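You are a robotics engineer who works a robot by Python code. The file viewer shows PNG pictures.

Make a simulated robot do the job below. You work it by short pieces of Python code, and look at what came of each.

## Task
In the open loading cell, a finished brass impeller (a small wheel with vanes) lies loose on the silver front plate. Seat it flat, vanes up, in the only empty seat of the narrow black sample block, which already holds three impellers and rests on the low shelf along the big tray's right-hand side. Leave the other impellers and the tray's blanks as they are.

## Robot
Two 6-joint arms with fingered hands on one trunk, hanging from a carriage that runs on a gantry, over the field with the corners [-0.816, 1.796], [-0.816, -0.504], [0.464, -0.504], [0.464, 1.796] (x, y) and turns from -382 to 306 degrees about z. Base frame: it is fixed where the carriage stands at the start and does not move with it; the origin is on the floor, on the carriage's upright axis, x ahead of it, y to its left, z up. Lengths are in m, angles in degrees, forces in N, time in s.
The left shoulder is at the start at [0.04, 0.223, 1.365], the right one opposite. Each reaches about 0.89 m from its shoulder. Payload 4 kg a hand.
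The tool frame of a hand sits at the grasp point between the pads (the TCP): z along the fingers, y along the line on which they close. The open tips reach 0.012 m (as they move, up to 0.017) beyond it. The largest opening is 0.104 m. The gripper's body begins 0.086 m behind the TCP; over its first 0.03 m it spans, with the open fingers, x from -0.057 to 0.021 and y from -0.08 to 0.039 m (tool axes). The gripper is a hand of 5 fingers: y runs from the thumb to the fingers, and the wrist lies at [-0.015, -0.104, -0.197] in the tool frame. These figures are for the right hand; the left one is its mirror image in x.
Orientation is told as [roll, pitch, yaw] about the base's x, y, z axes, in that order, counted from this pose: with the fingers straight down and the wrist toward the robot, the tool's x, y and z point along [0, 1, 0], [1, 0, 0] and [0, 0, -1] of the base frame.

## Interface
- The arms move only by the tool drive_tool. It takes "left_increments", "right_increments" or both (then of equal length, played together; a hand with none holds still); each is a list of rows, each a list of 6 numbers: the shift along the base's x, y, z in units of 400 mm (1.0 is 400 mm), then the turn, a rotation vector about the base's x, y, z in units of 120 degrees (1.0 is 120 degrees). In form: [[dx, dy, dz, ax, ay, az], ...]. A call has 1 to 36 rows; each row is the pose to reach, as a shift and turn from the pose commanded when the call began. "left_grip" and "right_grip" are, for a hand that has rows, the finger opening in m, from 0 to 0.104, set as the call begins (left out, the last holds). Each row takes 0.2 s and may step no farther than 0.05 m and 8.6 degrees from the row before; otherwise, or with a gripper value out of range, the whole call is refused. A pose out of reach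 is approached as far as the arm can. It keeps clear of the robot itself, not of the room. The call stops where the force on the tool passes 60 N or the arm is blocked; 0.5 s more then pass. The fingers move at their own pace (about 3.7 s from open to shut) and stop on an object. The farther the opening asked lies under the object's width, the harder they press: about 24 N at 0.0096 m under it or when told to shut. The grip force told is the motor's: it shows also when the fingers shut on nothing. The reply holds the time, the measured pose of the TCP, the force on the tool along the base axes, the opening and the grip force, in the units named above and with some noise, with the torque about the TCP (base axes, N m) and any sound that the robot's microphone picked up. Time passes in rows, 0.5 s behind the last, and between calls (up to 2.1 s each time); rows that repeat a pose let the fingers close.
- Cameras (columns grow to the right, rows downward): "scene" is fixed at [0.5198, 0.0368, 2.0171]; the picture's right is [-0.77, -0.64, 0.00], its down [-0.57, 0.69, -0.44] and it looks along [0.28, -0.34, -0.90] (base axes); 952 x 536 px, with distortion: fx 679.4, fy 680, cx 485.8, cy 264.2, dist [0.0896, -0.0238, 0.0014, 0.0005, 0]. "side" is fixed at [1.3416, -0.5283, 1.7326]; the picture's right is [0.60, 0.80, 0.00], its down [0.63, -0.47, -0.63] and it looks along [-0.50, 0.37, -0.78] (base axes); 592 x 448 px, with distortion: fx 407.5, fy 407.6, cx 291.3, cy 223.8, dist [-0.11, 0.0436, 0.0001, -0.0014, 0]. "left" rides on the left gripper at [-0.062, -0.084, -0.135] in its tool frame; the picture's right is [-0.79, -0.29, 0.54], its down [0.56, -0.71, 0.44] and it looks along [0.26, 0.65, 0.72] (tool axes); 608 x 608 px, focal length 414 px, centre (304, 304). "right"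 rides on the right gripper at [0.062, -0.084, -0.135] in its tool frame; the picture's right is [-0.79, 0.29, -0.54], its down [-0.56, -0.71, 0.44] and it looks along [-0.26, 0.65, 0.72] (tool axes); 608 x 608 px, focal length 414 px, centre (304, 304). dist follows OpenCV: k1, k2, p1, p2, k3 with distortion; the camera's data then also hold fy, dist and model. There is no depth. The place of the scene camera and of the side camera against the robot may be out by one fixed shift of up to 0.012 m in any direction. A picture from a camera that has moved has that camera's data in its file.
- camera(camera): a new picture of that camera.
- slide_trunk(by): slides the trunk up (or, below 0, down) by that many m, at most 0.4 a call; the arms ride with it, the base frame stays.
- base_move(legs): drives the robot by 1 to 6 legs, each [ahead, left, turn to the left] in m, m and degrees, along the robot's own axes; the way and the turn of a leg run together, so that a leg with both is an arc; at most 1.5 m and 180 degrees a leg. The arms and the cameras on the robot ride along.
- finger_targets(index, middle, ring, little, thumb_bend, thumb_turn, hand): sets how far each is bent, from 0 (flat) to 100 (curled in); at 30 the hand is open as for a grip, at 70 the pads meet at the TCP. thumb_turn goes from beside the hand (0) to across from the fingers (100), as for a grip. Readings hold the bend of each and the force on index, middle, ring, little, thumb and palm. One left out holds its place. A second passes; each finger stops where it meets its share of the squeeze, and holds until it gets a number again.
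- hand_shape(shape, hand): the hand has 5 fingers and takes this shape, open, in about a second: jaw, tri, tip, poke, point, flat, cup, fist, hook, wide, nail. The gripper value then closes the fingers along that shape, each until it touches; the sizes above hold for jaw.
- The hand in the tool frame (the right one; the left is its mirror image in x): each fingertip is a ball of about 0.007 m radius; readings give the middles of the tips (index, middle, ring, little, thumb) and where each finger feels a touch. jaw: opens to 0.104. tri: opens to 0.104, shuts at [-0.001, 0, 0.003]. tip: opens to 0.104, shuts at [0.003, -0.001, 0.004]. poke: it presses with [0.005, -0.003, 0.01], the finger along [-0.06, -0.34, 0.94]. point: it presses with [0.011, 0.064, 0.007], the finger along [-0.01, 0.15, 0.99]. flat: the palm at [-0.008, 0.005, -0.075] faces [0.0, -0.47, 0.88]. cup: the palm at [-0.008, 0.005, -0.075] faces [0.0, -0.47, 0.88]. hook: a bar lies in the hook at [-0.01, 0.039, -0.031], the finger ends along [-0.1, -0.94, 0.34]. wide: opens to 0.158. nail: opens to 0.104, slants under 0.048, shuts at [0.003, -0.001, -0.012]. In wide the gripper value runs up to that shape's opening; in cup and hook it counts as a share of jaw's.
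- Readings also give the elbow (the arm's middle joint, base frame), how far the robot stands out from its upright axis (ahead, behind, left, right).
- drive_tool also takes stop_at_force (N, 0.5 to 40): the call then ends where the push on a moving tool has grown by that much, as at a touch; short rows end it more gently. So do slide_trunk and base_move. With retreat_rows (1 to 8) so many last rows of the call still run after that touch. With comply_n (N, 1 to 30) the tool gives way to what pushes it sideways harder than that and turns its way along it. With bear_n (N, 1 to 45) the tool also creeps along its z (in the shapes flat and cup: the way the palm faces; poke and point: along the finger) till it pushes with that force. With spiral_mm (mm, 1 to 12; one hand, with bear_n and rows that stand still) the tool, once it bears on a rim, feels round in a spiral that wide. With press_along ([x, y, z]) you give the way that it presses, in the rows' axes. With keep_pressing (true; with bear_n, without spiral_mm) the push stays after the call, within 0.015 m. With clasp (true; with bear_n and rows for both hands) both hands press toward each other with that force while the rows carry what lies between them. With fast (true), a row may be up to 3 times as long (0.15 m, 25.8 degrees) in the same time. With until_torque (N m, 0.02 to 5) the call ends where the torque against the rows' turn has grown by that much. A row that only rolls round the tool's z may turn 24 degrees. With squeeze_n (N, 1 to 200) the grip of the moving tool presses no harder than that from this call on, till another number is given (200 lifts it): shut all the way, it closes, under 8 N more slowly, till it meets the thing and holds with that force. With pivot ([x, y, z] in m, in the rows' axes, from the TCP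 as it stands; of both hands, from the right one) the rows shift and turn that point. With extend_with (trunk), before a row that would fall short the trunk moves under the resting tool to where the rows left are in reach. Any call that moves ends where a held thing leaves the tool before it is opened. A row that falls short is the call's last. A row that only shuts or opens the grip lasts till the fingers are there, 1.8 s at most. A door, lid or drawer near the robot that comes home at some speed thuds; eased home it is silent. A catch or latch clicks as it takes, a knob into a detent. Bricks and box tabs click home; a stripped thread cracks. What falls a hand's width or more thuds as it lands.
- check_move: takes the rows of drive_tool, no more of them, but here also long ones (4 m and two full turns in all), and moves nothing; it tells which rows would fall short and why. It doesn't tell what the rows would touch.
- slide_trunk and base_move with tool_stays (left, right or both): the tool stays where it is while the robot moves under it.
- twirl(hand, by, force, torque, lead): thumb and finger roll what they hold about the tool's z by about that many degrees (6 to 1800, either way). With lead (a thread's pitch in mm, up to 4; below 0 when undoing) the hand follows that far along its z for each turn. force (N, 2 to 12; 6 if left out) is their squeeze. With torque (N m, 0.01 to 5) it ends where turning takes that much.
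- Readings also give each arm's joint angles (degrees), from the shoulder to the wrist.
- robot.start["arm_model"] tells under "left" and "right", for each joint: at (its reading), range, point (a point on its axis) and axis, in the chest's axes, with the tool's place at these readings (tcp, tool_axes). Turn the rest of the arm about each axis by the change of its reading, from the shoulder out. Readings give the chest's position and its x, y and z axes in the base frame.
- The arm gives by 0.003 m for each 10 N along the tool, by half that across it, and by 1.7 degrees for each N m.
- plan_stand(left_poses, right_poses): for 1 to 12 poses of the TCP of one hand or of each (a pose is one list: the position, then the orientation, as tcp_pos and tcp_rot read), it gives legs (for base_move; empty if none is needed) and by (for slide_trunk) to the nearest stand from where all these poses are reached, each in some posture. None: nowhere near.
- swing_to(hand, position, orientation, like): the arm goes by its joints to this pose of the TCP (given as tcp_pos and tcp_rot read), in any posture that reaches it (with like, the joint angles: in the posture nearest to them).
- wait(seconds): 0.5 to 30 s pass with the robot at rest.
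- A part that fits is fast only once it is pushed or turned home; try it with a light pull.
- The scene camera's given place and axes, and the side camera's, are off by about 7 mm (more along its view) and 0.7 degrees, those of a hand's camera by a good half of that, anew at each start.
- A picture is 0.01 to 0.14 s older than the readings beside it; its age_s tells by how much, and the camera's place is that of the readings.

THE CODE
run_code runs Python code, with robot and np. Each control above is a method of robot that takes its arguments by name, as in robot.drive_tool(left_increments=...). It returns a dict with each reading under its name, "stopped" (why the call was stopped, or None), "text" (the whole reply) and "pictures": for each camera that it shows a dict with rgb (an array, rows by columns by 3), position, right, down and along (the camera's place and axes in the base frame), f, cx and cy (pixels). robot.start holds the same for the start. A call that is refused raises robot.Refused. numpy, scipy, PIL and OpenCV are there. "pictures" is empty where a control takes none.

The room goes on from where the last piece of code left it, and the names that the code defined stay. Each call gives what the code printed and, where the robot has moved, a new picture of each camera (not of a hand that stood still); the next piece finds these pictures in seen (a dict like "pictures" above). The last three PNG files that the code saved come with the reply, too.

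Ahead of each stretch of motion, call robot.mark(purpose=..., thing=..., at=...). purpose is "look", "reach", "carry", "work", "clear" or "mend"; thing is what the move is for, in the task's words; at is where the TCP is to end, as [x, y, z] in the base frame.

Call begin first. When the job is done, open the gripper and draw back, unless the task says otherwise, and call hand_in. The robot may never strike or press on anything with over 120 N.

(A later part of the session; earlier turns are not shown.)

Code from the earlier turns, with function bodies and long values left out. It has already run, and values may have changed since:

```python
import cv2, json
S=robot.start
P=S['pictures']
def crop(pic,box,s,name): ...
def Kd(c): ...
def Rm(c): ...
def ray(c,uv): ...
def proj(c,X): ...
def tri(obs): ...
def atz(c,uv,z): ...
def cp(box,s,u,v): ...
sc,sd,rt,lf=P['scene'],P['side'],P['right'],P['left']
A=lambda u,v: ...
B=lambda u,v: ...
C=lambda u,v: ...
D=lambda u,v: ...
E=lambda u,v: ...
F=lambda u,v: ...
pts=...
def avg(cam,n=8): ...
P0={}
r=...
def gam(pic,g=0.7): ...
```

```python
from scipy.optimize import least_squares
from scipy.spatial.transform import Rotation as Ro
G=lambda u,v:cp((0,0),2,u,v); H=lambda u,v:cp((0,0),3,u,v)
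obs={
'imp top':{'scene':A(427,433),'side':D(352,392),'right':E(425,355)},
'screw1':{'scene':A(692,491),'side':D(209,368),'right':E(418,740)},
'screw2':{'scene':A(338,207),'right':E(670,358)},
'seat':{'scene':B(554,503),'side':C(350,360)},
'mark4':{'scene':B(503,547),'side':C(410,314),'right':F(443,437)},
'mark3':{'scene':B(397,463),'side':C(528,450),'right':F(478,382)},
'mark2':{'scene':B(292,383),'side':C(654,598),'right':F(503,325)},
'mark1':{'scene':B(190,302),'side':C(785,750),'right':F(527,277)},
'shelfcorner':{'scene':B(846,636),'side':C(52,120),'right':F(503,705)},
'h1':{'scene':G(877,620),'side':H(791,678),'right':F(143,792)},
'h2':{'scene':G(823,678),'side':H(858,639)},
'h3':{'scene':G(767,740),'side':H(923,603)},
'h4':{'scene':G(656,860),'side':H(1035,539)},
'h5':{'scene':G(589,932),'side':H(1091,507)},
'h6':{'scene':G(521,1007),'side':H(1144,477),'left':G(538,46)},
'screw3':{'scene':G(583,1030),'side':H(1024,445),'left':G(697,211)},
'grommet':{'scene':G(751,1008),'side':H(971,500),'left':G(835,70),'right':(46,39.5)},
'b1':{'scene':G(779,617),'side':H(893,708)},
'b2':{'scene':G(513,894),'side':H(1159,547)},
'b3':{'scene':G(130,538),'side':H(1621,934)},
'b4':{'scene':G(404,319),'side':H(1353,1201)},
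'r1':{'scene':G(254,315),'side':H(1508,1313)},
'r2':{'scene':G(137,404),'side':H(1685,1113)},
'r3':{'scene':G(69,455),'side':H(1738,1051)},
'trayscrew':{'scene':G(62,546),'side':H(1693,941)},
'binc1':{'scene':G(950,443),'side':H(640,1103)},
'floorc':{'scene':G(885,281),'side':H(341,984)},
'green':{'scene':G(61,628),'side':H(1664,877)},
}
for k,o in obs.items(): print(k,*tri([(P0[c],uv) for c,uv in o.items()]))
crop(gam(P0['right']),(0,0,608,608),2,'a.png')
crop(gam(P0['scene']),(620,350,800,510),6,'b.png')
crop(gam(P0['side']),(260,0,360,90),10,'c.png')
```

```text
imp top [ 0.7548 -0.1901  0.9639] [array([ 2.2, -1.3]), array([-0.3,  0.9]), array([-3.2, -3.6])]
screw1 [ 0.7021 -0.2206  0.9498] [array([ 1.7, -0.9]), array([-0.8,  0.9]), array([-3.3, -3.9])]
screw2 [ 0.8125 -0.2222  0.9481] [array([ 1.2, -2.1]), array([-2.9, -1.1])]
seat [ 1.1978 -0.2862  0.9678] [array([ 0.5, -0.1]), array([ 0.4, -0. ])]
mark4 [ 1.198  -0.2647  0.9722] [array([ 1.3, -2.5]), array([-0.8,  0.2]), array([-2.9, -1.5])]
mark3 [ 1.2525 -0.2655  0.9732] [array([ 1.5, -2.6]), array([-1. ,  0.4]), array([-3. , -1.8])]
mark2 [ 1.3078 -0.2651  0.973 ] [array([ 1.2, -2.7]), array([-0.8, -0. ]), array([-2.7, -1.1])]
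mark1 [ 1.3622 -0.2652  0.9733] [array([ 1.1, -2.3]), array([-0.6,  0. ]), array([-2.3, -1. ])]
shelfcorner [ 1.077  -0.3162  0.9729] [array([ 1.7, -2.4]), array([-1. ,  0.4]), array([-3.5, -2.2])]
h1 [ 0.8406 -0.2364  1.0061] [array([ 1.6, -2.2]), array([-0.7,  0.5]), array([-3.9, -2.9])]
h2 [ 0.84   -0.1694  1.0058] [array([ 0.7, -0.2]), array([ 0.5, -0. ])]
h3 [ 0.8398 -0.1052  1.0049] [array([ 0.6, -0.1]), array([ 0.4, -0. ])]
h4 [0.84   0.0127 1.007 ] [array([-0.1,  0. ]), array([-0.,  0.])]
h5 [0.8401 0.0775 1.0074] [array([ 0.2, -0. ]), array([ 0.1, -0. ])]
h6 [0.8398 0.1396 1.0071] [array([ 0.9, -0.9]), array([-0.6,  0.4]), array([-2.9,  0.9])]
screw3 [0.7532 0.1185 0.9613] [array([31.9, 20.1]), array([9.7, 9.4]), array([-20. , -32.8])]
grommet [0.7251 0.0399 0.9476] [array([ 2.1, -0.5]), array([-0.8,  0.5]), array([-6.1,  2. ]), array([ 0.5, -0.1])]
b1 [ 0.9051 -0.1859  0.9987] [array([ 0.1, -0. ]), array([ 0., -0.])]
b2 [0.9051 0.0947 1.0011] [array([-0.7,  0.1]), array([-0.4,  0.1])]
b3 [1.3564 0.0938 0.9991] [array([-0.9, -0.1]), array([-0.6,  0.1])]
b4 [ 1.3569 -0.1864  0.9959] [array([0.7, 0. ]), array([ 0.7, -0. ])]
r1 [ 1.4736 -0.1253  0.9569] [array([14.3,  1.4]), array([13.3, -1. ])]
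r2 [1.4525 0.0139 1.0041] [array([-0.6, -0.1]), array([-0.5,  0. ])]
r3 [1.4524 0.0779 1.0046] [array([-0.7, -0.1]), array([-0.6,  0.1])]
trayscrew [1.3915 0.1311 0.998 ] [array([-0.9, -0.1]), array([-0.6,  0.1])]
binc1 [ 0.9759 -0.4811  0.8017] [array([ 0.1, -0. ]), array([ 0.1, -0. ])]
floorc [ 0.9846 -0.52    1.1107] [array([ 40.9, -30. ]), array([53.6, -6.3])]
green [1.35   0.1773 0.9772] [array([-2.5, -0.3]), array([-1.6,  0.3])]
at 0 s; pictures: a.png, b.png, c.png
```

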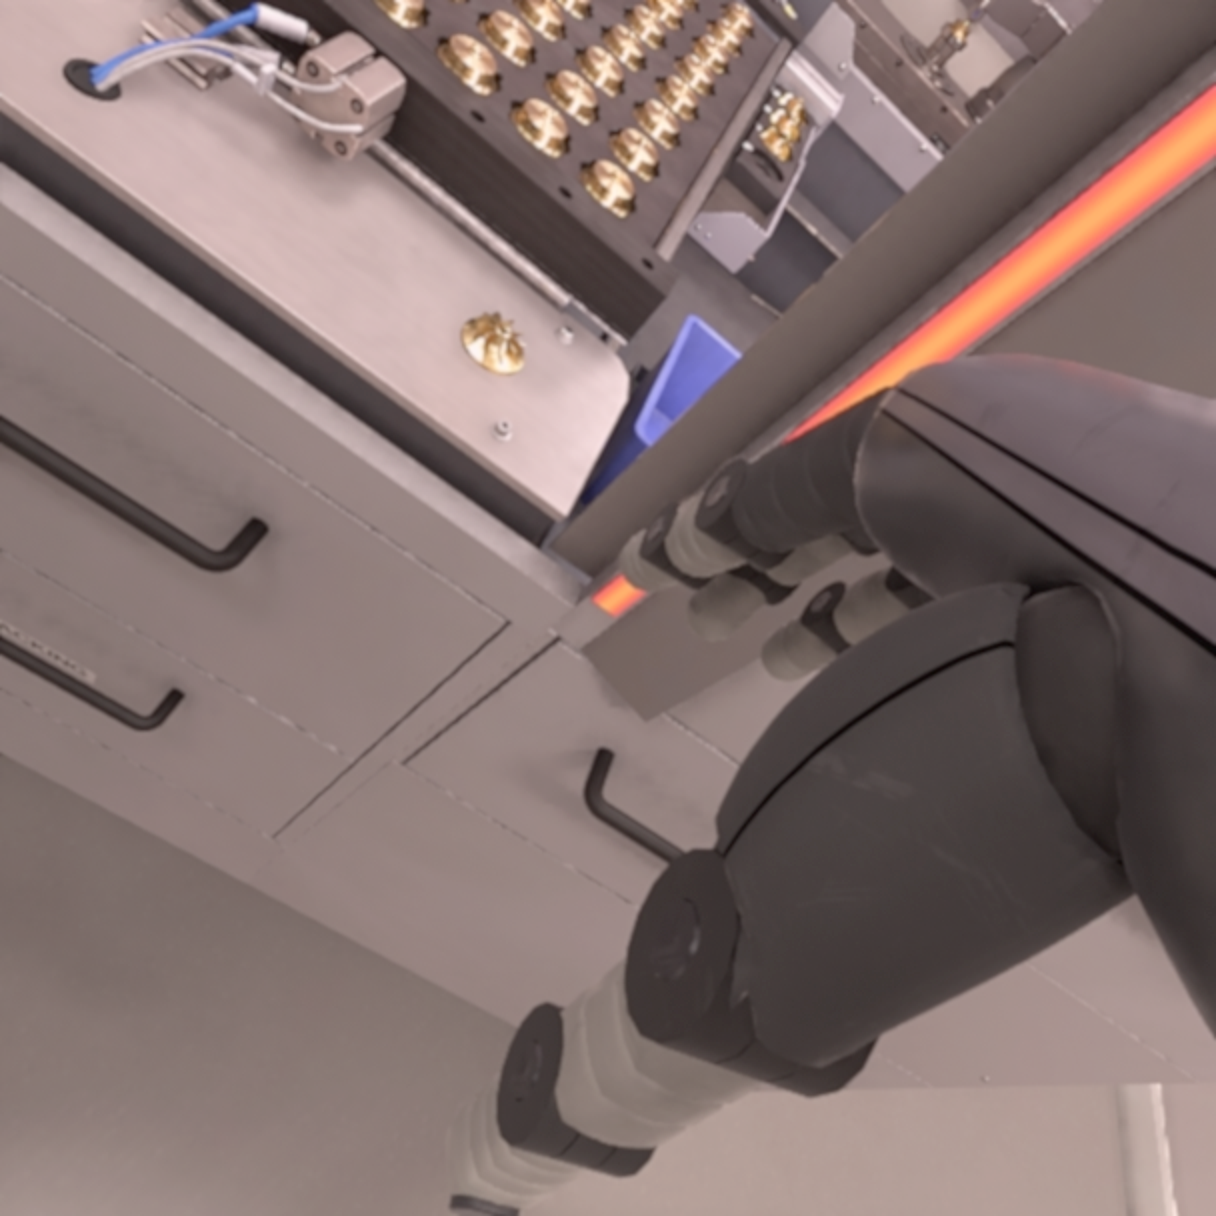

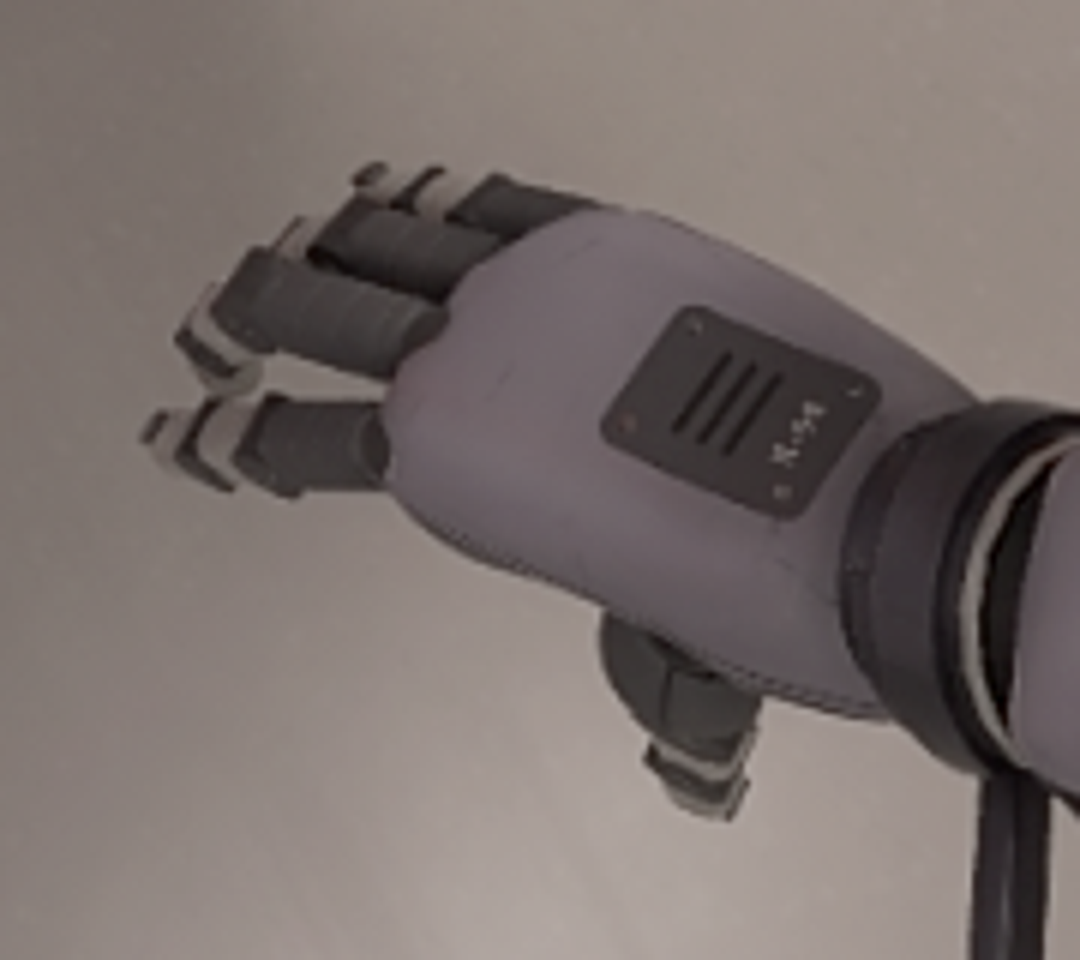

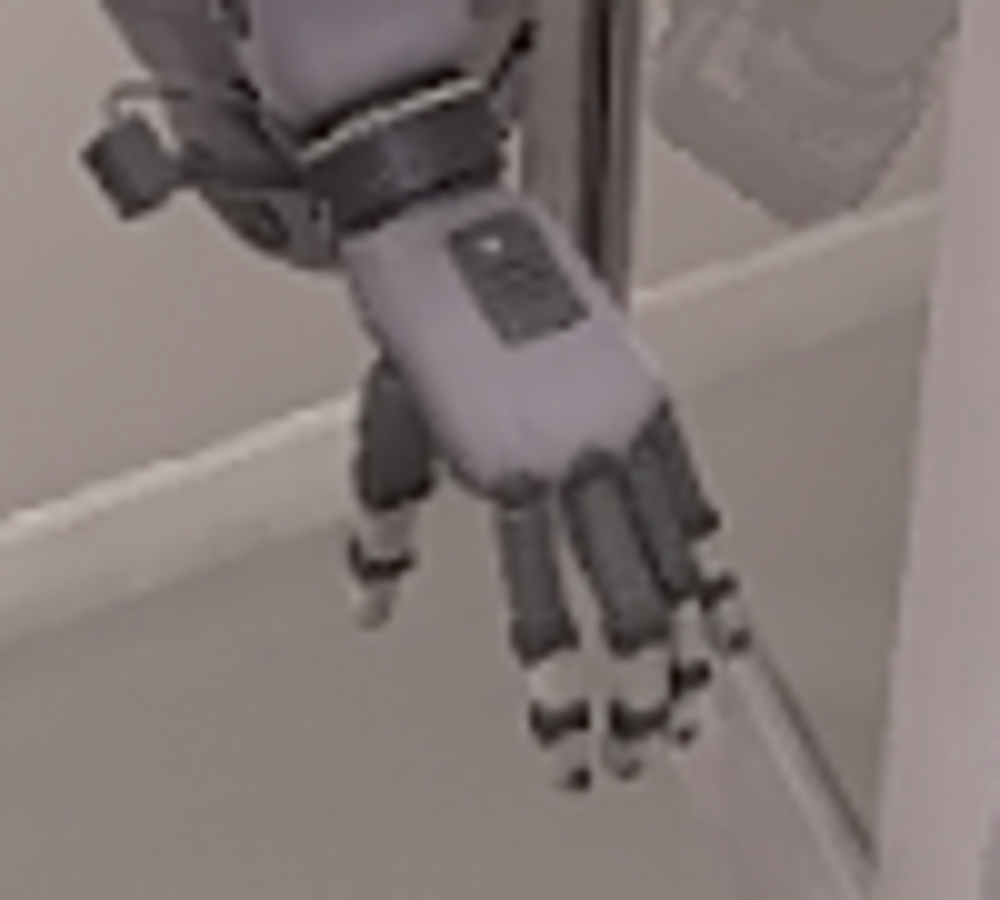

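```python
for k in ['r1','floorc','green']: obs.pop(k,None)
obs['screw3']={'side':H(1024,445),'left':G(697,211)}
obs['screw4']={'scene':G(583,1030),'left':G(627,134)}
obs['h2']['right']=G(565,192); obs['h3']['right']=G(477,116)
R0=np.array([[0,1,0],[1,0,0],[0,0,-1.]]).T
def Rt(rpy): return Ro.from_euler('xyz',rpy,degrees=True).as_matrix()@R0
def tips(r,h): return np.array(r[h+'_tcp_pos'])+np.array(r[h+'_fingertips'])@Rt(r[h+'_tcp_rot']).T
tl,tr=tips(S,'left'),tips(S,'right')
print((proj(P0['side'],tl)-[260,0]+.5)*10, (proj(P0['scene'],tr)-[620,350]+.5)*6, (proj(P0['right'],tr)+.5)*2,(proj(P0['left'],tl)+.5)*2,sep='\n')
def adj(c,p):
    q=dict(c); R=Rm(c); q['position']=np.array(c['position'])+R.T@p[:3]
    R2=Ro.from_rotvec(p[3:]).as_matrix()@R
    q['right'],q['down'],q['along']=R2; return q
cams=['scene','side','right','left']; keys=list(obs)
X0=np.array([tri([(P0[c],uv) for c,uv in obs[k].items()])[0] for k in keys])
sig={'scene':[.007]*3+[.008]*3,'side':[.007]*3+[.008]*3,'right':[.0025]*3+[.0045]*3,'left':[.0025]*3+[.0045]*3}
def res(x):
    cs={c:adj(P0[c],x[6*i:6*i+6]) for i,c in enumerate(cams)}; X=x[24:].reshape(-1,3); r=[]
    for k,Xi in zip(keys,X):
        for c,uv in obs[k].items(): r+=list((proj(cs[c],Xi)[0]-uv)/.5)
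    for i,c in enumerate(cams): r+=list(x[6*i:6*i+6]/sig[c])
    Xd=dict(zip(keys,X))
    for g in (['h1','h2','h3','h4','h5','h6','r2','r3'],['b1','b2','b3','b4'],['screw1','screw2','screw3','screw4']):
        z=np.array([Xd[k][2] for k in g]); r+=list((z-z.mean())/.0005)
    return np.array(r)
s=least_squares(res,np.r_[np.zeros(24),X0.ravel()],loss='soft_l1',x_scale=.01)
print(s.cost,s.x[:24].reshape(4,6))
CC={c:adj(P0[c],s.x[6*i:6*i+6]) for i,c in enumerate(cams)}
for k,X in zip(keys,s.x[24:].reshape(-1,3)): print(k,X,tri([(CC[c],uv) for c,uv in obs[k].items()])[1])
```

```text
[[533.4327 774.5878]
 [587.0441 756.5751]
 [636.3403 726.6031]
 [691.2155 644.7615]
 [336.2096 610.005 ]]
[[243.4137 431.7729]
 [288.9522 353.9776]
 [344.6627 273.7859]
 [451.8921 183.439 ]
 [766.8671 764.7516]]
[[ 640.6804  562.8102]
 [ 702.434   609.1889]
 [ 773.3503  648.271 ]
 [ 894.1453  688.9013]
 [ 498.9719 1100.8073]]
[[ 582.8762  561.5525]
 [ 518.8582  607.4774]
 [ 451.1145  647.3525]
 [ 328.3668  684.5688]
 [ 728.0498 1097.521 ]]
10.508469792603083 [[ 0.0118 -0.0028 -0.0105  0.0006 -0.0009  0.    ]
 [-0.0037 -0.0078 -0.0022  0.0033  0.0066 -0.0031]
 [-0.0018 -0.0005  0.0018  0.0013 -0.      0.0034]
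 [ 0.0002 -0.0005 -0.0001 -0.0009  0.      0.0001]]
imp top [ 0.7452 -0.1945  0.9674] [array([0.6, 0. ]), array([0.2, 0.2]), array([-0. , -0.5])]
screw1 [ 0.6924 -0.2247  0.9548] [array([-0.1,  0.2]), array([-0.1,  0.1]), array([ 0.1, -0.2])]
screw2 [ 0.801  -0.2246  0.9549] [array([-0.1,  0.2]), array([0.2, 0.1])]
seat [ 1.1898 -0.2932  0.9731] [array([-0.,  0.]), array([-0.,  0.])]
mark4 [ 1.1902 -0.2682  0.9733] [array([-0.,  0.]), array([-0., -0.]), array([0., 0.])]
mark3 [ 1.245  -0.2689  0.9739] [array([ 0.1, -0. ]), array([-0.3,  0.2]), array([-0.2, -0.4])]
mark2 [ 1.3007 -0.2685  0.9735] [array([-0.2, -0.1]), array([ 0. , -0.1]), array([0. , 0.2])]
mark1 [ 1.3554 -0.2687  0.9738] [array([-0.2,  0.4]), array([ 0.1, -0. ]), array([0.4, 0.2])]
shelfcorner [ 1.0686 -0.3198  0.9747] [array([ 0.1, -0.1]), array([-0.1,  0. ]), array([-0.2, -0.2])]
h1 [ 0.831  -0.2402  1.0092] [array([-0.1, -0.1]), array([-0.1, -0. ]), array([-0.3, -0.1])]
h2 [ 0.8311 -0.1759  1.0094] [array([ 0.2, -0. ]), array([ 0.2, -0. ]), array([0.1, 0.1])]
h3 [ 0.8309 -0.1116  1.0093] [array([-0. , -0.3]), array([ 0.2, -0.2]), array([-0.1,  0.5])]
h4 [0.8311 0.0064 1.0093] [array([-0.2,  0. ]), array([-0.1,  0. ])]
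h5 [0.8314 0.0719 1.0093] [array([ 0.3, -0.1]), array([ 0.1, -0. ])]
h6 [0.831  0.1361 1.0092] [array([0., 0.]), array([ 0.1, -0.1]), array([ 0.3, -0. ])]
screw3 [0.6918 0.1236 0.955 ] [array([ 0.1, -0.1]), array([ 0.3, -0. ])]
grommet [0.7168 0.0363 0.9505] [array([ 0.2, -0. ]), array([0.1, 0. ]), array([ 0. , -0.1]), array([-0. ,  0.1])]
b1 [ 0.8963 -0.1929  1.0026] [array([-0.4,  0.1]), array([-0.3,  0. ])]
b2 [0.8964 0.0886 1.0027] [array([-0.5,  0.1]), array([-0.3,  0. ])]
b3 [1.3488 0.0873 1.0027] [array([-0.2, -0. ]), array([-0.1,  0. ])]
b4 [ 1.3487 -0.1933  1.0025] [array([0.5, 0. ]), array([ 0.5, -0. ])]
r2 [1.4444 0.0071 1.0093] [array([-0., -0.]), array([-0.,  0.])]
r3 [1.4444 0.0712 1.0093] [array([0., 0.]), array([ 0., -0.])]
trayscrew [1.3838 0.1246 1.0018] [array([0., 0.]), array([ 0., -0.])]
binc1 [ 0.9667 -0.4894  0.8055] [array([-0.2,  0.1]), array([-0.2,  0. ])]
screw4 [0.8011 0.1238 0.9549] [array([ 0.1, -0.1]), array([-0.2,  0.1])]
at 0 s; pictures: none, as the robot has not moved
```

```python
cs,cd,cr,cl=[CC[c] for c in cams]
def T(name,*o): print(name,*tri(o))
T('jamb foot front',(cs,G(1092,716)),(cr,G(590,578)))
T('jamb foot back',(cs,G(1068,735)),(cr,G(552,548)))
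T('led foot',(cs,G(1118,718)),(cr,G(606,608)))
T('trim foot',(cs,G(1172,685)),(cr,G(645,720)))
T('lamp foot',(cs,G(1062,638)),(cd,H(603,675)))
T('handle1',(cs,G(984,917)),(cr,G(258,527)))
T('handleR',(cs,G(1168,692)),(cr,G(605,755)))
T('cyl corner',(cs,G(745,795)),(cr,G(402,75)),(cd,H(920,550)))
T('door foot',(cl,G(587,480)),(cd,H(1062,386)))
T('plate corner L',(cl,G(424,310)),(cd,H(1145,392)))
print('plate corner L',atz(cd,H(1127,379),.948))
for uv in [(533,245),(570,215)]: print('post',atz(cl,G(*uv),.948))
for z in [.88,.9,.92]:
    print(z,[atz(cl,G(*uv),z) for uv in [(587,480),(555,780),(512,1210)]],[atz(cd,H(*uv),z) for uv in [(1062,386),(975,240)]])
# vertical edges: bearing lines
def vert(o1,o2):
    (p,v),(q,w)=ray(*o1),ray(*o2)
    t=np.linalg.solve(np.c_[v[:2],-w[:2]],(q-p)[:2]); return (p+v*t[0])[:2]
print('jamb inner',vert((cr,G(1105,0)),(cd,H(505,0))))
def atx(c,uv,x):
    o,v=ray(c,uv);return o+v*(x-o[0])/v[0]
for uv in [(1250,540),(1402,185)]: print('panel back',atx(cs,G(*uv),.635))
for x in [.6,.58,.56]:
    print(x,[atx(cs,G(*uv),x) for uv in [(1275,555),(1445,210),(1590,235),(1660,95),(1430,380)]])
for c,uv in [(cs,A(430,455)),(cd,D(360,425)),(cr,E(372,425))]: print(atz(c,uv,.951))
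print([atz(cs,A(*uv),.951) for uv in [(340,455),(520,455),(430,366),(430,543)]])
print([atz(cd,C(*uv),.973) for uv in [(282,360),(419,360),(350,292),(350,430)]])
```

```text
jamb foot front [ 0.6597 -0.3134  0.928 ] [array([ 0.7, -0.9]), array([-1.5, -0.7])]
jamb foot back [ 0.6658 -0.2874  0.9236] [array([ 0.2, -0.3]), array([-0.5, -0.2])]
led foot [ 0.6409 -0.3254  0.9354] [array([ 1.3, -1.7]), array([-2.8, -1.4])]
trim foot [ 0.6278 -0.3952  0.8867] [array([ 1.3, -1.2]), array([-2.2, -1.3])]
lamp foot [ 0.712  -0.3407  0.9687] [array([ 2.5, -1. ]), array([1.9, 0.1])]
handle1 [ 0.6382 -0.143   0.8144] [array([-0. ,  0.2]), array([0.3, 0. ])]
handleR [ 0.634  -0.4097  0.8199] [array([ 0.4, -0.4]), array([-0.6, -0.3])]
cyl corner [ 0.8    -0.076   1.0197] [array([8.6, 0.8]), array([ 3.1, -1.9]), array([4.9, 0.5])]
door foot [0.6212 0.2382 0.9266] [array([-2.6,  0.1]), array([-0.6,  0.5])]
plate corner L [0.7257 0.2535 0.9864] [array([6.6, 0.2]), array([ 1.6, -1.7])]
plate corner L [0.671  0.2836 0.948 ]
post [0.7898 0.2009 0.948 ]
post [0.7875 0.1741 0.948 ]
0.88 [array([0.6751, 0.2498, 0.88  ]), array([0.5184, 0.3233, 0.88  ]), array([0.3707, 0.391 , 0.88  ])] [array([0.5797, 0.2855, 0.88  ]), array([0.2928, 0.3979, 0.88  ])]
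0.9 [array([0.651 , 0.2438, 0.9   ]), array([0.5049, 0.3123, 0.9   ]), array([0.3672, 0.3755, 0.9   ])] [array([0.5973, 0.2666, 0.9   ]), array([0.3171, 0.3763, 0.9   ])]
0.92 [array([0.627 , 0.2378, 0.92  ]), array([0.4914, 0.3013, 0.92  ]), array([0.3637, 0.3599, 0.92  ])] [array([0.6149, 0.2476, 0.92  ]), array([0.3413, 0.3548, 0.92  ])]
jamb inner [ 0.6911 -0.2925]
panel back [ 0.635  -0.471   1.0466]
panel back [ 0.635  -0.466   1.4747]
0.6 [array([ 0.6   , -0.412 ,  1.1647]), array([ 0.6   , -0.4167,  1.5293]), array([ 0.6   , -1.2374,  0.6969]), array([ 0.6   , -1.0142,  1.1079]), array([ 0.6   , -0.6582,  1.0889])]
0.58 [array([ 0.58  , -0.3142,  1.3552]), array([ 0.58  , -0.3179,  1.6393]), array([ 0.58  , -0.9575,  0.9907]), array([ 0.58  , -0.7835,  1.3109]), array([ 0.58  , -0.5061,  1.2961])]
0.56 [array([ 0.56  , -0.2165,  1.5457]), array([ 0.56  , -0.2191,  1.7493]), array([ 0.56  , -0.6775,  1.2844]), array([ 0.56  , -0.5529,  1.5139]), array([ 0.56  , -0.354 ,  1.5033])]
[ 0.7457 -0.1938  0.951 ]
[ 0.7463 -0.1937  0.951 ]
[ 0.7455 -0.194   0.951 ]
[array([ 0.7619, -0.1805,  0.951 ]), array([ 0.7295, -0.2071,  0.951 ]), array([ 0.7596, -0.2101,  0.951 ]), array([ 0.7322, -0.1779,  0.951 ])]
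[array([ 1.1767, -0.3103,  0.973 ]), array([ 1.203 , -0.2758,  0.973 ]), array([ 1.173 , -0.2786,  0.973 ]), array([ 1.2065, -0.3077,  0.973 ])]
at 0 s; pictures: none, as the robot has not moved
```

```python
AM=S['arm_model']
def fk(h,q):
    m=AM[h]; R=np.eye(3); t=np.zeros(3); pts=[]
    for i in range(7):
        p=np.array(m['point'][i]); a=np.array(m['axis'][i]); pts.append(R@p+t)
        if np.linalg.norm(a)<.5: continue
        Ri=cv2.Rodrigues(a/np.linalg.norm(a)*np.radians(q[i]-m['at'][i]))[0]
        t=t+R@(p-Ri@p); R=R@Ri
    return R@np.array(m['tcp'])+t, R@np.array(m['tool_axes']).T, np.array(pts)
def Rz(a): return Ro.from_euler('z',a,degrees=True).as_matrix()
IDX=[0,1,3,4,5,6]
def ik(h,st,pos,Rw,q0):
    Rb=Rz(st[3]); p=Rb.T@(np.array(pos)-st[:3]); Rl=Rb.T@Rw
    rg=np.array(AM[h]['range'])[IDX]
    def f(x):
        q=np.zeros(7);q[IDX]=x; t,R,_=fk(h,q)
        return np.r_[(t-p),0.2*cv2.Rodrigues(R@Rl.T)[0].ravel()]
    s=least_squares(f,np.clip(np.array(q0)[IDX],rg[:,0]+.1,rg[:,1]-.1),bounds=(rg[:,0],rg[:,1]),max_nfev=40)
    q=np.zeros(7);q[IDX]=s.x; return q,np.linalg.norm(s.fun)
def dbox(p,lo,hi): return np.linalg.norm(np.maximum(0,np.maximum(np.array(lo)-p,p-np.array(hi))),axis=-1)
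def dseg(p,a,b):
    a,b=np.array(a),np.array(b); t=np.clip((p-a)@(b-a)/((b-a)@(b-a)),0,1); return np.linalg.norm(p-a-t[...,None]*(b-a),axis=-1)
ENV={'jambR':lambda p:dbox(p,[.62,-1.5,0],[.73,-.287,2.2]),'panel':lambda p:dbox(p,[.54,-1,1.0],[.64,-.45,1.55]),
 'jambL':lambda p:dbox(p,[.62,.235,0],[1.6,.6,2.2]),'postL':lambda p:dbox(p,[.785,.17,0],[.83,.24,2.2]),
 'door':lambda p:dseg(p[...,:2],[.625,.238],[.05,.505]),'cab':lambda p:dbox(p,[.59,-1.5,0],[.82,.6,.95]),
 'cyl':lambda p:dbox(p,[.70,-.09,.9],[.82,.06,1.03]),'tray':lambda p:dbox(p,[.815,-.258,.9],[1.47,.2,1.012])}
def body(h,st,q):
    t,R,pt=fk(h,q); L=[]
    for nm,a,b,r in [('sh',pt[0],pt[1],.075),('ua',pt[1],pt[3],.07),('fa',pt[3],pt[5],.06),('wr',pt[5],t+R@[0,-.05,-.125],.055),
                  ('cam',t+R@[-.062 if h=='left' else .062,-.084,-.135],t+R@[0,-.06,-.135],.025)]:
        P_=np.linspace(a,b,9)@Rz(st[3]).T+st[:3]; L.append((nm,P_,r))
    if h=='right': L.append(('hand',np.linspace(t+R@[-.02,0,-.1],t+R@[-.02,.03,0],5)@Rz(st[3]).T+st[:3],.05))
    return L
def clear(st,ql,qr):
    o=[]
    for h,q in (('left',ql),('right',qr)):
        for nm,P_,r in body(h,st,q):
            for e,f in ENV.items(): o.append((round(float(f(P_).min()-r),3),h[0]+nm,e))
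    P_=np.linspace([.03,0,-.45],[.03,0,.5],9)@Rz(st[3]).T+st[:3]
    for e,f in ENV.items(): o.append((round(float(f(P_).min()-.17),3),'trunk',e))
    return sorted(o)[:2]
ql0,qr0=np.array(AM['left']['at']),np.array(AM['right']['at'])
print(clear(np.array([0,0,1.365,0]),ql0,qr0), proj(cd,[S['left_elbow'],[.1,.48,1.0],[.3,.39,1.0]]))
pick=np.array([.7457,-.194,.958]); place=np.array([1.19,-.293,.98])
for st in [(.33,-.15,1.365,-60),(.36,-.15,1.365,-60),(.36,-.15,1.45,-60),(.36,-.1,1.365,-75),(.38,-.2,1.4,-50),(.2,-.15,1.365,-60),(.15,-.15,1.365,-60),(.2,-.2,1.365,-30)]:
    st=np.array(st); print(st)
    for p in (pick,pick+[0,0,.1],(pick+place)/2+[0,0,.1],place+[0,0,.08],place):
        q,e=ik('left',st,p,Rt([0,0,-25]),ql0); print('   ',q.round(0),round(e,4),clear(st,q,qr0))
print(robot.plan_stand(left_poses=[list(pick)+[0,0,-25],list(place)+[0,0,-25]])['text'])
```

```text
[(0.015, 'lua', 'door'), (0.025, 'lfa', 'door')] [[290.7557  12.2939]
 [310.9128  25.1242]
 [325.9666  51.95  ]]
[  0.33   -0.15    1.365 -60.   ]
    [ -37.   71.    0.  144. -164.   81.  -89.] 0.0124 [(-0.026, 'lua', 'postL'), (-0.016, 'lfa', 'postL')]
    [ -25.  103.    0.  144. -133.   73.  -75.] 0.0459 [(0.015, 'lcam', 'jambR'), (0.029, 'lwr', 'jambR')]
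    [ -19.  100.    0.  112. -127.   59. -104.] 0.0234 [(0.048, 'lua', 'postL'), (0.058, 'lfa', 'postL')]
    [  33.   57.    0.   56. -139.   64. -172.] 0.0035 [(0.075, 'trunk', 'cab'), (0.118, 'lwr', 'tray')]
    [  29.   52.    0.   50. -142.   54. -172.] 0.0088 [(0.039, 'lwr', 'tray'), (0.075, 'trunk', 'cab')]
[  0.36   -0.15    1.365 -60.   ]
    [ -35.   64.    0.  144. -164.   82.  -96.] 0.0269 [(-0.036, 'lua', 'postL'), (-0.026, 'lfa', 'postL')]
    [ -21.   93.    0.  144. -129.   78.  -83.] 0.0619 [(0.012, 'lcam', 'jambR'), (0.031, 'lwr', 'jambR')]
    [ -20.  102.    0.  118. -130.   61.  -96.] 0.0231 [(0.045, 'trunk', 'cab'), (0.066, 'lua', 'postL')]
    [  26.   59.    0.   65. -136.   66. -166.] 0.0 [(0.045, 'trunk', 'cab'), (0.099, 'trunk', 'jambR')]
    [  23.   54.    0.   58. -139.   56. -169.] 0.0 [(0.039, 'lwr', 'tray'), (0.045, 'trunk', 'cab')]
[  0.36  -0.15   1.45 -60.  ]
    [ -38.   54.    0.  132. -164.   70. -107.] 0.0423 [(-0.043, 'lua', 'postL'), (-0.033, 'lfa', 'postL')]
    [ -34.   66.    0.  144. -161.   83.  -95.] 0.0339 [(-0.03, 'lua', 'postL'), (-0.02, 'lfa', 'postL')]
    [ -28.   91.    0.  115. -143.   53.  -95.] 0.0 [(0.043, 'lua', 'postL'), (0.051, 'trunk', 'cab')]
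    [  23.   54.    0.   57. -139.   56. -169.] 0.0 [(0.051, 'trunk', 'cab'), (0.099, 'trunk', 'jambR')]
    [  24.   47.    0.   46. -143.   45. -172.] 0.0058 [(0.04, 'lwr', 'tray'), (0.051, 'trunk', 'cab')]
[  0.36   -0.1     1.365 -75.   ]
    [ -43.   73.    0.  144. -164.   86.  -73.] 0.0323 [(0.028, 'lcam', 'jambR'), (0.041, 'lwr', 'jambR')]
    [ -34.  115.    0.  144. -126.   72.  -53.] 0.0694 [(-0.019, 'lcam', 'jambR'), (0.001, 'lwr', 'jambR')]
    [ -26.  103.    0.  120. -134.   80.  -79.] 0.078 [(0.038, 'lfa', 'jambR'), (0.043, 'lwr', 'jambR')]
    [ -20.   91.    0.   61.  -98.   42. -149.] 0.012 [(0.052, 'trunk', 'cab'), (0.118, 'lwr', 'tray')]
    [ -10.   76.    0.   60. -115.   41. -151.] 0.0 [(0.039, 'lwr', 'tray'), (0.052, 'trunk', 'cab')]
[  0.38  -0.2    1.4  -50.  ]
    [ -37.   57.    0.  142. -164.   75. -111.] 0.0317 [(-0.026, 'lua', 'postL'), (-0.016, 'lfa', 'postL')]
    [ -24.   77.    0.  144. -141.   78. -101.] 0.06 [(-0.032, 'lua', 'postL'), (-0.022, 'lfa', 'postL')]
    [ -12.   80.    0.  120. -137.   65. -116.] 0.0 [(-0.014, 'lua', 'postL'), (-0.004, 'lfa', 'postL')]
    [  31.   47.    0.   66. -144.   66. -172.] 0.0012 [(0.021, 'trunk', 'cab'), (0.045, 'rhand', 'panel')]
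    [  27.   43.    0.   60. -148.   56. -172.] 0.0078 [(0.021, 'trunk', 'cab'), (0.039, 'lwr', 'tray')]
[  0.2    -0.15    1.365 -60.   ]
    [ -50.  110.    0.  128. -162.   57.  -54.] 0.0068 [(0.041, 'lcam', 'jambR'), (0.047, 'lwr', 'cyl')]
    [ -31.  113.    0.  136. -142.   70.  -67.] 0.0418 [(0.003, 'lcam', 'jambR'), (0.019, 'lwr', 'jambR')]
    [  -7.   85.    0.   84. -116.   51. -142.] 0.0 [(0.043, 'lua', 'postL'), (0.053, 'lfa', 'postL')]
    [  56.   49.    0.   27. -164.   46. -172.] 0.0685 [(0.095, 'lfa', 'jambR'), (0.098, 'lua', 'jambR')]
    [  52.   46.    0.   20. -164.   35. -172.] 0.0758 [(0.04, 'lwr', 'tray'), (0.077, 'lcam', 'tray')]
[  0.15   -0.15    1.365 -60.   ]
    [ -46.  106.    0.  118. -156.   50.  -67.] 0.0143 [(0.032, 'lcam', 'jambR'), (0.046, 'lwr', 'jambR')]
    [ -26.  105.    0.  124. -136.   67.  -85.] 0.0515 [(-0.013, 'lcam', 'jambR'), (0.004, 'lwr', 'jambR')]
    [  11.   72.    0.   71. -123.   60. -160.] 0.0 [(0.098, 'lua', 'postL'), (0.108, 'lfa', 'postL')]
    [  58.   49.    0.   22. -164.   38. -172.] 0.0984 [(0.077, 'lfa', 'jambR'), (0.097, 'lua', 'jambR')]
    [  54.   47.    0.   16. -164.   29. -172.] 0.1092 [(0.041, 'lwr', 'tray'), (0.07, 'lfa', 'jambR')]
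[  0.2    -0.2     1.365 -30.   ]
    [   2.   30.    0.  114. -158.   78. -163.] 0.0 [(0.043, 'lwr', 'cyl'), (0.047, 'lcam', 'jambR')]
    [  13.   36.    0.  122. -151.   93. -158.] 0.0 [(0.047, 'lcam', 'jambR'), (0.047, 'rhand', 'panel')]
    [  41.   23.    0.   76. -163.   78. -172.] 0.0347 [(0.047, 'rhand', 'panel'), (0.075, 'lua', 'cyl')]
    [  65.   19.    0.   22. -164.   36. -172.] 0.1342 [(0.047, 'rhand', 'panel'), (0.101, 'rwr', 'panel')]
    [  61.   19.    0.   19. -164.   28. -172.] 0.1464 [(0.046, 'lwr', 'tray'), (0.047, 'rhand', 'panel')]
legs: [[0.45, -0.15, 0.0], [0.0, 0.0, -60.0]]
by: 0.1
at 0 s; pictures: scene, side
```

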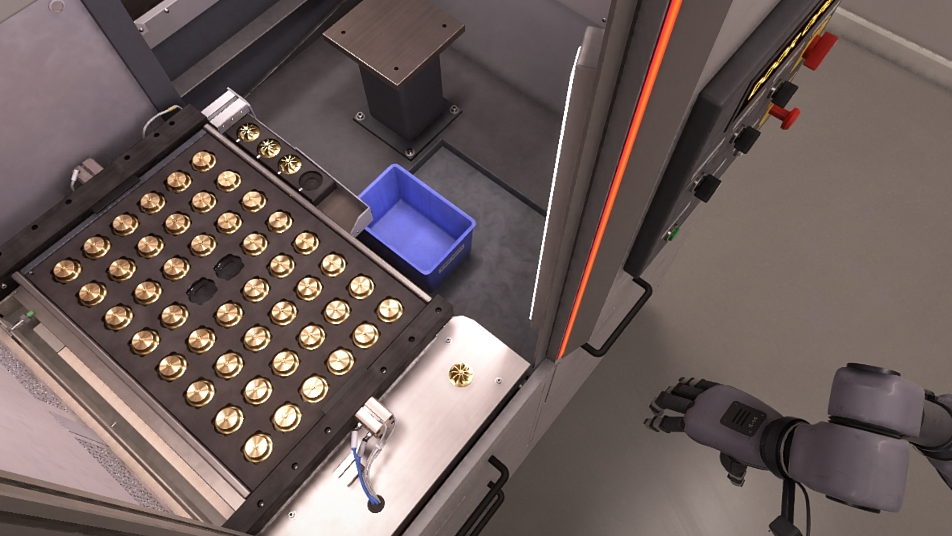

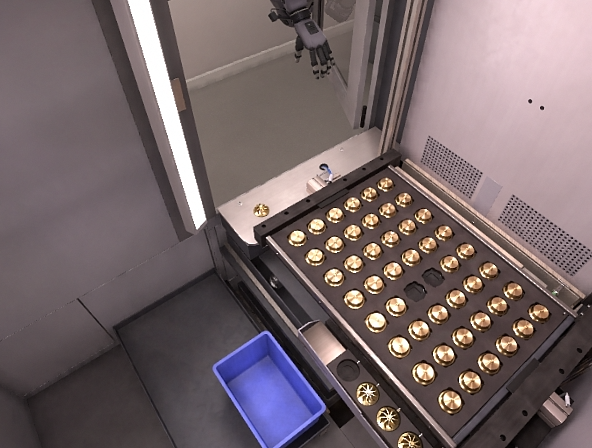

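```python
import itertools,time
rg=np.array(AM['left']['range'])
def marg(q): return float(np.minimum(q-rg[:,0],rg[:,1]-q)[IDX].min())
t0=time.time(); out=[]
qs=np.array([20,60,0,60,-135,56,-160.])
for x,y,z,h,yaw in itertools.product([.34,.38],[-.16,-.11,-.06],[1.365,1.43],[-55,-62,-70],[-20,-30,-40]):
    st=np.array([x,y,z,h]); ms=[];cl_=[];Q=[]
    for p in (place,place+[0,0,.07],place+[-.15,.04,.09]):
        q,e=ik('left',st,p,Rt([0,0,yaw]),qs); ms.append(marg(q) if e<1e-3 else -9); Q.append(q.round(0))
        if ms[-1]<3: break
        cl_+= [c for c in clear(st,q,qr0) if c[2]!='tray']
    if min(ms)>=3: out.append((round(min(ms)),min(cl_),tuple(st),yaw,Q[0]))
out.sort(key=lambda o:-min(o[0]/200,o[1][0]))
for o in out[:25]: print(o)
print(time.time()-t0)
```

```text
(7, (0.038, 'lua', 'postL'), (np.float64(0.34), np.float64(-0.06), np.float64(1.43), np.float64(-70.0)), -20, array([  29.,   51.,    0.,   36., -146.,   45., -165.]))
(17, (0.032, 'trunk', 'cab'), (np.float64(0.38), np.float64(-0.06), np.float64(1.43), np.float64(-70.0)), -20, array([  18.,   53.,    0.,   54., -147.,   51., -152.]))
(16, (0.026, 'trunk', 'cab'), (np.float64(0.38), np.float64(-0.11), np.float64(1.365), np.float64(-62.0)), -20, array([  23.,   52.,    0.,   63., -147.,   61., -156.]))
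(13, (0.022, 'lua', 'postL'), (np.float64(0.38), np.float64(-0.11), np.float64(1.43), np.float64(-62.0)), -20, array([  23.,   47.,    0.,   54., -150.,   52., -159.]))
(7, (0.018, 'lua', 'postL'), (np.float64(0.38), np.float64(-0.11), np.float64(1.365), np.float64(-55.0)), -20, array([  34.,   40.,    0.,   58., -157.,   63., -163.]))
(6, (0.015, 'lua', 'postL'), (np.float64(0.34), np.float64(-0.11), np.float64(1.365), np.float64(-62.0)), -20, array([  32.,   50.,    0.,   49., -148.,   57., -166.]))
(8, (0.014, 'lua', 'postL'), (np.float64(0.38), np.float64(-0.06), np.float64(1.365), np.float64(-62.0)), -20, array([  32.,   45.,    0.,   58., -156.,   63., -158.]))
(10, (0.013, 'lua', 'postL'), (np.float64(0.38), np.float64(-0.16), np.float64(1.365), np.float64(-55.0)), -20, array([  27.,   47.,    0.,   63., -149.,   62., -162.]))
(5, (0.012, 'lua', 'postL'), (np.float64(0.34), np.float64(-0.06), np.float64(1.365), np.float64(-62.0)), -20, array([  42.,   44.,    0.,   42., -157.,   56., -167.]))
(5, (0.011, 'lua', 'postL'), (np.float64(0.38), np.float64(-0.11), np.float64(1.43), np.float64(-55.0)), -20, array([  34.,   37.,    0.,   48., -159.,   53., -166.]))
(6, (0.011, 'lua', 'postL'), (np.float64(0.38), np.float64(-0.06), np.float64(1.43), np.float64(-62.0)), -20, array([  32.,   41.,    0.,   47., -158.,   52., -160.]))
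(7, (0.009, 'lua', 'postL'), (np.float64(0.38), np.float64(-0.16), np.float64(1.43), np.float64(-55.0)), -20, array([  26.,   43.,    0.,   54., -151.,   53., -165.]))
3.424621820449829
at 0 s; pictures: none, as the robot has not moved
```

```python
def world(h,st,q):
    t,R,_=fk(h,q); return Rz(st[3])@t+st[:3], Rz(st[3])@R
def armpath(st,wps,q,n=4):
    ms=[];cl_=[]
    for (p0,y0),(p1,y1) in zip(wps[:-1],wps[1:]):
        for s_ in np.linspace(0,1,n+1)[1:]:
            q,e=ik('left',st,p0+(p1-p0)*s_,Rt([0,0,y0+(y1-y0)*s_]),q); ms.append(marg(q) if e<1e-3 else -9)
            cl_+=[c for c in clear(st,q,qr0) if c[2] not in('tray',)]
            if ms[-1]<0: return q,-9,(0,'','')
    return q,round(min(ms)),min(cl_)
out=[]
for x,y,z,h,yaw in itertools.product([.08,.13,.18,.23],[-.25,-.2,-.15,-.1],[1.365,1.42],[-30,-40,-50,-60],[-25,-40,-55]):
    st=np.array([x,y,z,h]); p0,_=world('left',st,ql0)
    q,m,c=armpath(st,[(p0,h),(pick+[0,0,.1],yaw),(pick,yaw)],ql0,2)
    if m>0: out.append((m,min(c,clear(st,ql0,qr0)[0]),st,yaw,q.round(0)))
out.sort(key=lambda o:-min(o[0]/200,o[1][0]))
for o in out[:30]: print(o)
```

```text
(10, (0.043, 'lwr', 'cyl'), array([  0.08 ,  -0.15 ,   1.365, -40.   ]), -25, array([  13.,   38.,    0.,   94., -152.,   70., -162.]))
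(10, (0.043, 'lwr', 'cyl'), array([  0.13 ,  -0.15 ,   1.365, -40.   ]), -25, array([   6.,   39.,    0.,  104., -154.,   73., -156.]))
(15, (0.038, 'lwr', 'jambR'), array([  0.08 ,  -0.1  ,   1.365, -50.   ]), -25, array([   6.,   49.,    0.,   96., -149.,   68., -148.]))
(10, (0.038, 'lwr', 'jambR'), array([  0.08,  -0.1 ,   1.42, -50.  ]), -25, array([   4.,   43.,    0.,   90., -154.,   61., -151.]))
(7, (0.043, 'lwr', 'cyl'), array([  0.08,  -0.15,   1.42, -40.  ]), -25, array([  11.,   34.,    0.,   87., -155.,   62., -165.]))
(7, (0.043, 'lwr', 'cyl'), array([  0.18 ,  -0.2  ,   1.365, -30.   ]), -25, array([   5.,   30.,    0.,  110., -157.,   77., -165.]))
(6, (0.043, 'lwr', 'cyl'), array([  0.13,  -0.15,   1.42, -40.  ]), -25, array([   4.,   34.,    0.,   98., -158.,   65., -159.]))
(7, (0.03, 'lwr', 'jambR'), array([  0.18 ,  -0.15 ,   1.365, -40.   ]), -25, array([   0.,   38.,    0.,  114., -157.,   77., -151.]))
(5, (0.031, 'lua', 'door'), array([  0.08 ,  -0.1  ,   1.365, -50.   ]), -40, array([   4.,   52.,    0.,   92., -136.,   59., -167.]))
(5, (0.029, 'lwr', 'jambR'), array([  0.13 ,  -0.25 ,   1.365, -30.   ]), -25, array([   7.,   40.,    0.,  101., -147.,   69., -167.]))
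(5, (0.027, 'lua', 'jambL'), array([  0.23 ,  -0.1  ,   1.365, -40.   ]), -40, array([   1.,   29.,    0.,  117., -157.,   77., -167.]))
(6, (0.022, 'lua', 'jambL'), array([  0.13,  -0.1 ,   1.42, -50.  ]), -25, array([  -2.,   43.,    0.,  101., -158.,   65., -144.]))
(13, (0.021, 'lwr', 'jambR'), array([  0.08 ,  -0.2  ,   1.365, -40.   ]), -25, array([   6.,   48.,    0.,   95., -144.,   64., -159.]))
(9, (0.021, 'lwr', 'jambR'), array([  0.08,  -0.2 ,   1.42, -40.  ]), -25, array([   5.,   43.,    0.,   89., -147.,   58., -163.]))
(4, (0.043, 'lwr', 'cyl'), array([  0.08 ,  -0.1  ,   1.365, -40.   ]), -25, array([  18.,   30.,    0.,   91., -160.,   73., -165.]))
(4, (0.043, 'lwr', 'cyl'), array([  0.18,  -0.2 ,   1.42, -30.  ]), -25, array([   2.,   26.,    0.,  104., -160.,   68., -168.]))
(9, (0.018, 'lwr', 'jambR'), array([  0.08 ,  -0.15 ,   1.365, -50.   ]), -40, array([  -6.,   63.,    0.,   93., -128.,   49., -163.]))
(18, (0.018, 'lwr', 'jambR'), array([  0.13 ,  -0.2  ,   1.365, -40.   ]), -25, array([  -1.,   50.,    0.,  106., -146.,   66., -151.]))
(13, (0.018, 'lwr', 'jambR'), array([  0.13,  -0.2 ,   1.42, -40.  ]), -25, array([  -3.,   44.,    0.,   99., -151.,   60., -155.]))
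(4, (0.017, 'rhand', 'panel'), array([  0.23 ,  -0.2  ,   1.365, -30.   ]), -25, array([  -1.,   29.,    0.,  120., -160.,   79., -161.]))
(21, (0.015, 'lwr', 'jambR'), array([  0.08 ,  -0.15 ,   1.365, -50.   ]), -25, array([  -4.,   60.,    0.,   98., -142.,   60., -142.]))
(17, (0.015, 'lwr', 'jambR'), array([  0.08,  -0.15,   1.42, -50.  ]), -25, array([  -4.,   53.,    0.,   92., -147.,   55., -147.]))
(6, (0.015, 'lua', 'jambL'), array([  0.18 ,  -0.15 ,   1.365, -40.   ]), -40, array([  -1.,   43.,    0.,  110., -144.,   68., -166.]))
(3, (0.03, 'lwr', 'jambR'), array([  0.18,  -0.15,   1.42, -40.  ]), -25, array([  -2.,   33.,    0.,  107., -161.,   68., -154.]))
(3, (0.022, 'lua', 'jambL'), array([  0.23 ,  -0.15 ,   1.365, -40.   ]), -25, array([  -5.,   36.,    0.,  123., -161.,   80., -147.]))
(2, (0.018, 'lwr', 'jambR'), array([  0.08,  -0.15,   1.42, -50.  ]), -40, array([  -5.,   54.,    0.,   87., -132.,   46., -170.]))
(2, (0.043, 'lwr', 'cyl'), array([  0.08,  -0.1 ,   1.42, -40.  ]), -25, array([  16.,   27.,    0.,   84., -162.,   65., -167.]))
(2, (0.043, 'lwr', 'cyl'), array([  0.13 ,  -0.2  ,   1.365, -30.   ]), -25, array([  12.,   30.,    0.,  100., -155.,   74., -170.]))
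(2, (0.023, 'lwr', 'jambR'), array([  0.13 ,  -0.2  ,   1.365, -40.   ]), -40, array([  -2.,   53.,    0.,  101., -133.,   58., -170.]))
(2, (0.043, 'lwr', 'cyl'), array([  0.13 ,  -0.1  ,   1.365, -40.   ]), -25, array([  12.,   29.,    0.,  102., -162.,   77., -160.]))
at 0 s; pictures: none, as the robot has not moved
```

```python
def basepath(s0,s1,q,n=6):
    return min(c for s_ in np.linspace(0,1,n+1)[1:] for c in clear(s0+(s1-s0)*s_,q,qr0))
def full(S1,S2,yaw1,M,yawM,yaw2=-25):
    S1,S2,M=map(np.array,(S1,S2,M))
    print(S1,S2,M)
    print('  drive1',basepath(np.array([0,0,1.365,0]),S1,ql0)); p0,_=world('left',S1,ql0); print('  p0',p0)
    q,m,c=armpath(S1,[(p0,S1[3]),(np.array([.66,-.195,1.06]),yaw1),(pick+[0,0,.07],yaw1),(pick,yaw1)],ql0,3); print('  pick',q.round(0),m,c)
    q,m,c=armpath(S1,[(pick,yaw1),(pick+[0,0,.1],yaw1),(M,yawM)],q,3); print('  M',q.round(0),m,c)
    print('  drive2',basepath(S1,S2,q)); p2,_=world('left',S2,q); print('  p2',p2,yawM+S2[3]-S1[3])
    q,m,c=armpath(S2,[(p2,yawM+S2[3]-S1[3]),(place+[0,0,.06],yaw2),(place,yaw2)],q,3); print('  place',q.round(0),m,c)
full((.1,-.12,1.365,-48),(.37,-.09,1.365,-64),-25,(.87,-.15,1.07),-18)
full((.08,-.11,1.365,-52),(.37,-.09,1.365,-64),-25,(.87,-.19,1.07),-20)
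full((.08,-.12,1.365,-55),(.37,-.1,1.365,-65),-25,(.87,-.19,1.07),-20)
full((.08,-.11,1.365,-52),(.38,-.08,1.365,-67),-25,(.85,-.17,1.07),-20)
full((.06,-.11,1.365,-60),(.37,-.10,1.365,-66),-25,(.85,-.2,1.07),-22)
```

```text
[  0.1    -0.12    1.365 -48.   ] [  0.37   -0.09    1.365 -64.   ] [ 0.87 -0.15  1.07]
  drive1 (0.018, 'lua', 'door')
  p0 [ 0.5356 -0.2705  1.0401]
  pick [   3.   49.    0.  101. -150.   68. -147.] 12 (0.029, 'lua', 'door')
  M [  21.   58.    0.   83. -138.   73. -156.] 16 (0.036, 'lua', 'jambL')
  drive2 (0.037, 'trunk', 'cab')
  p2 [ 1.1019 -0.3311  1.07  ] -34.0
  place [  25.   53.    0.   58. -143.   58. -164.] 8 (0.037, 'trunk', 'cab')
[  0.08   -0.11    1.365 -52.   ] [  0.37   -0.09    1.365 -64.   ] [ 0.87 -0.19  1.07]
  drive1 (0.018, 'lua', 'door')
  p0 [ 0.504  -0.2905  1.0401]
  pick [   0.   56.    0.   98. -146.   64. -142.] 12 (0.017, 'lua', 'door')
  M [  25.   57.    0.   78. -141.   73. -159.] 13 (0.029, 'lua', 'jambL')
  drive2 (0.037, 'trunk', 'cab')
  p2 [ 1.1261 -0.3325  1.07  ] -32.0
  place [  25.   53.    0.   58. -143.   58. -164.] 8 (0.037, 'trunk', 'cab')
[  0.08   -0.12    1.365 -55.   ] [  0.37   -0.1     1.365 -65.   ] [ 0.87 -0.19  1.07]
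  drive1 (0.019, 'lua', 'door')
  p0 [ 0.494  -0.3225  1.0401]
  pick [ -23.  105.    0.  123. -133.   55.  -91.] -9 (0, '', '')
  M [  15.   66.    0.   79. -132.   67. -153.] 19 (0.023, 'lua', 'jambL')
  drive2 (0.037, 'trunk', 'cab')
  p2 [ 1.1358 -0.3061  1.07  ] -30.0
  place [  20.   56.    0.   59. -139.   57. -162.] 10 (0.037, 'trunk', 'cab')
[  0.08   -0.11    1.365 -52.   ] [  0.38   -0.08    1.365 -67.   ] [ 0.85 -0.17  1.07]
  drive1 (0.018, 'lua', 'door')
  p0 [ 0.504  -0.2905  1.0401]
  pick [   0.   56.    0.   98. -146.   64. -142.] 12 (0.017, 'lua', 'door')
  M [  17.   63.    0.   84. -135.   71. -153.] 19 (0.029, 'lua', 'jambL')
  drive2 (0.028, 'trunk', 'cab')
  p2 [ 1.1082 -0.3372  1.07  ] -35.0
  place [  18.   58.    0.   62. -140.   57. -158.] 14 (0.028, 'trunk', 'cab')
[  0.06   -0.11    1.365 -60.   ] [  0.37   -0.1     1.365 -66.   ] [ 0.85 -0.2   1.07]
  drive1 (0.018, 'lua', 'door')
  p0 [ 0.4548 -0.3478  1.0401]
  pick [ -23.  103.    0.  120. -133.   62.  -91.] -9 (0, '', '')
  M [ -26.   98.    0.  100. -127.   45. -110.] -9 (0, '', '')
  drive2 (0.017, 'lcam', 'jambR')
  p2 [ 1.0444 -0.2641  1.0203] -28.0
  place [ -66.  121.    0.   62.  -60.    8. -145.] -9 (0, '', '')
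at 0 s; pictures: none, as the robot has not moved
```

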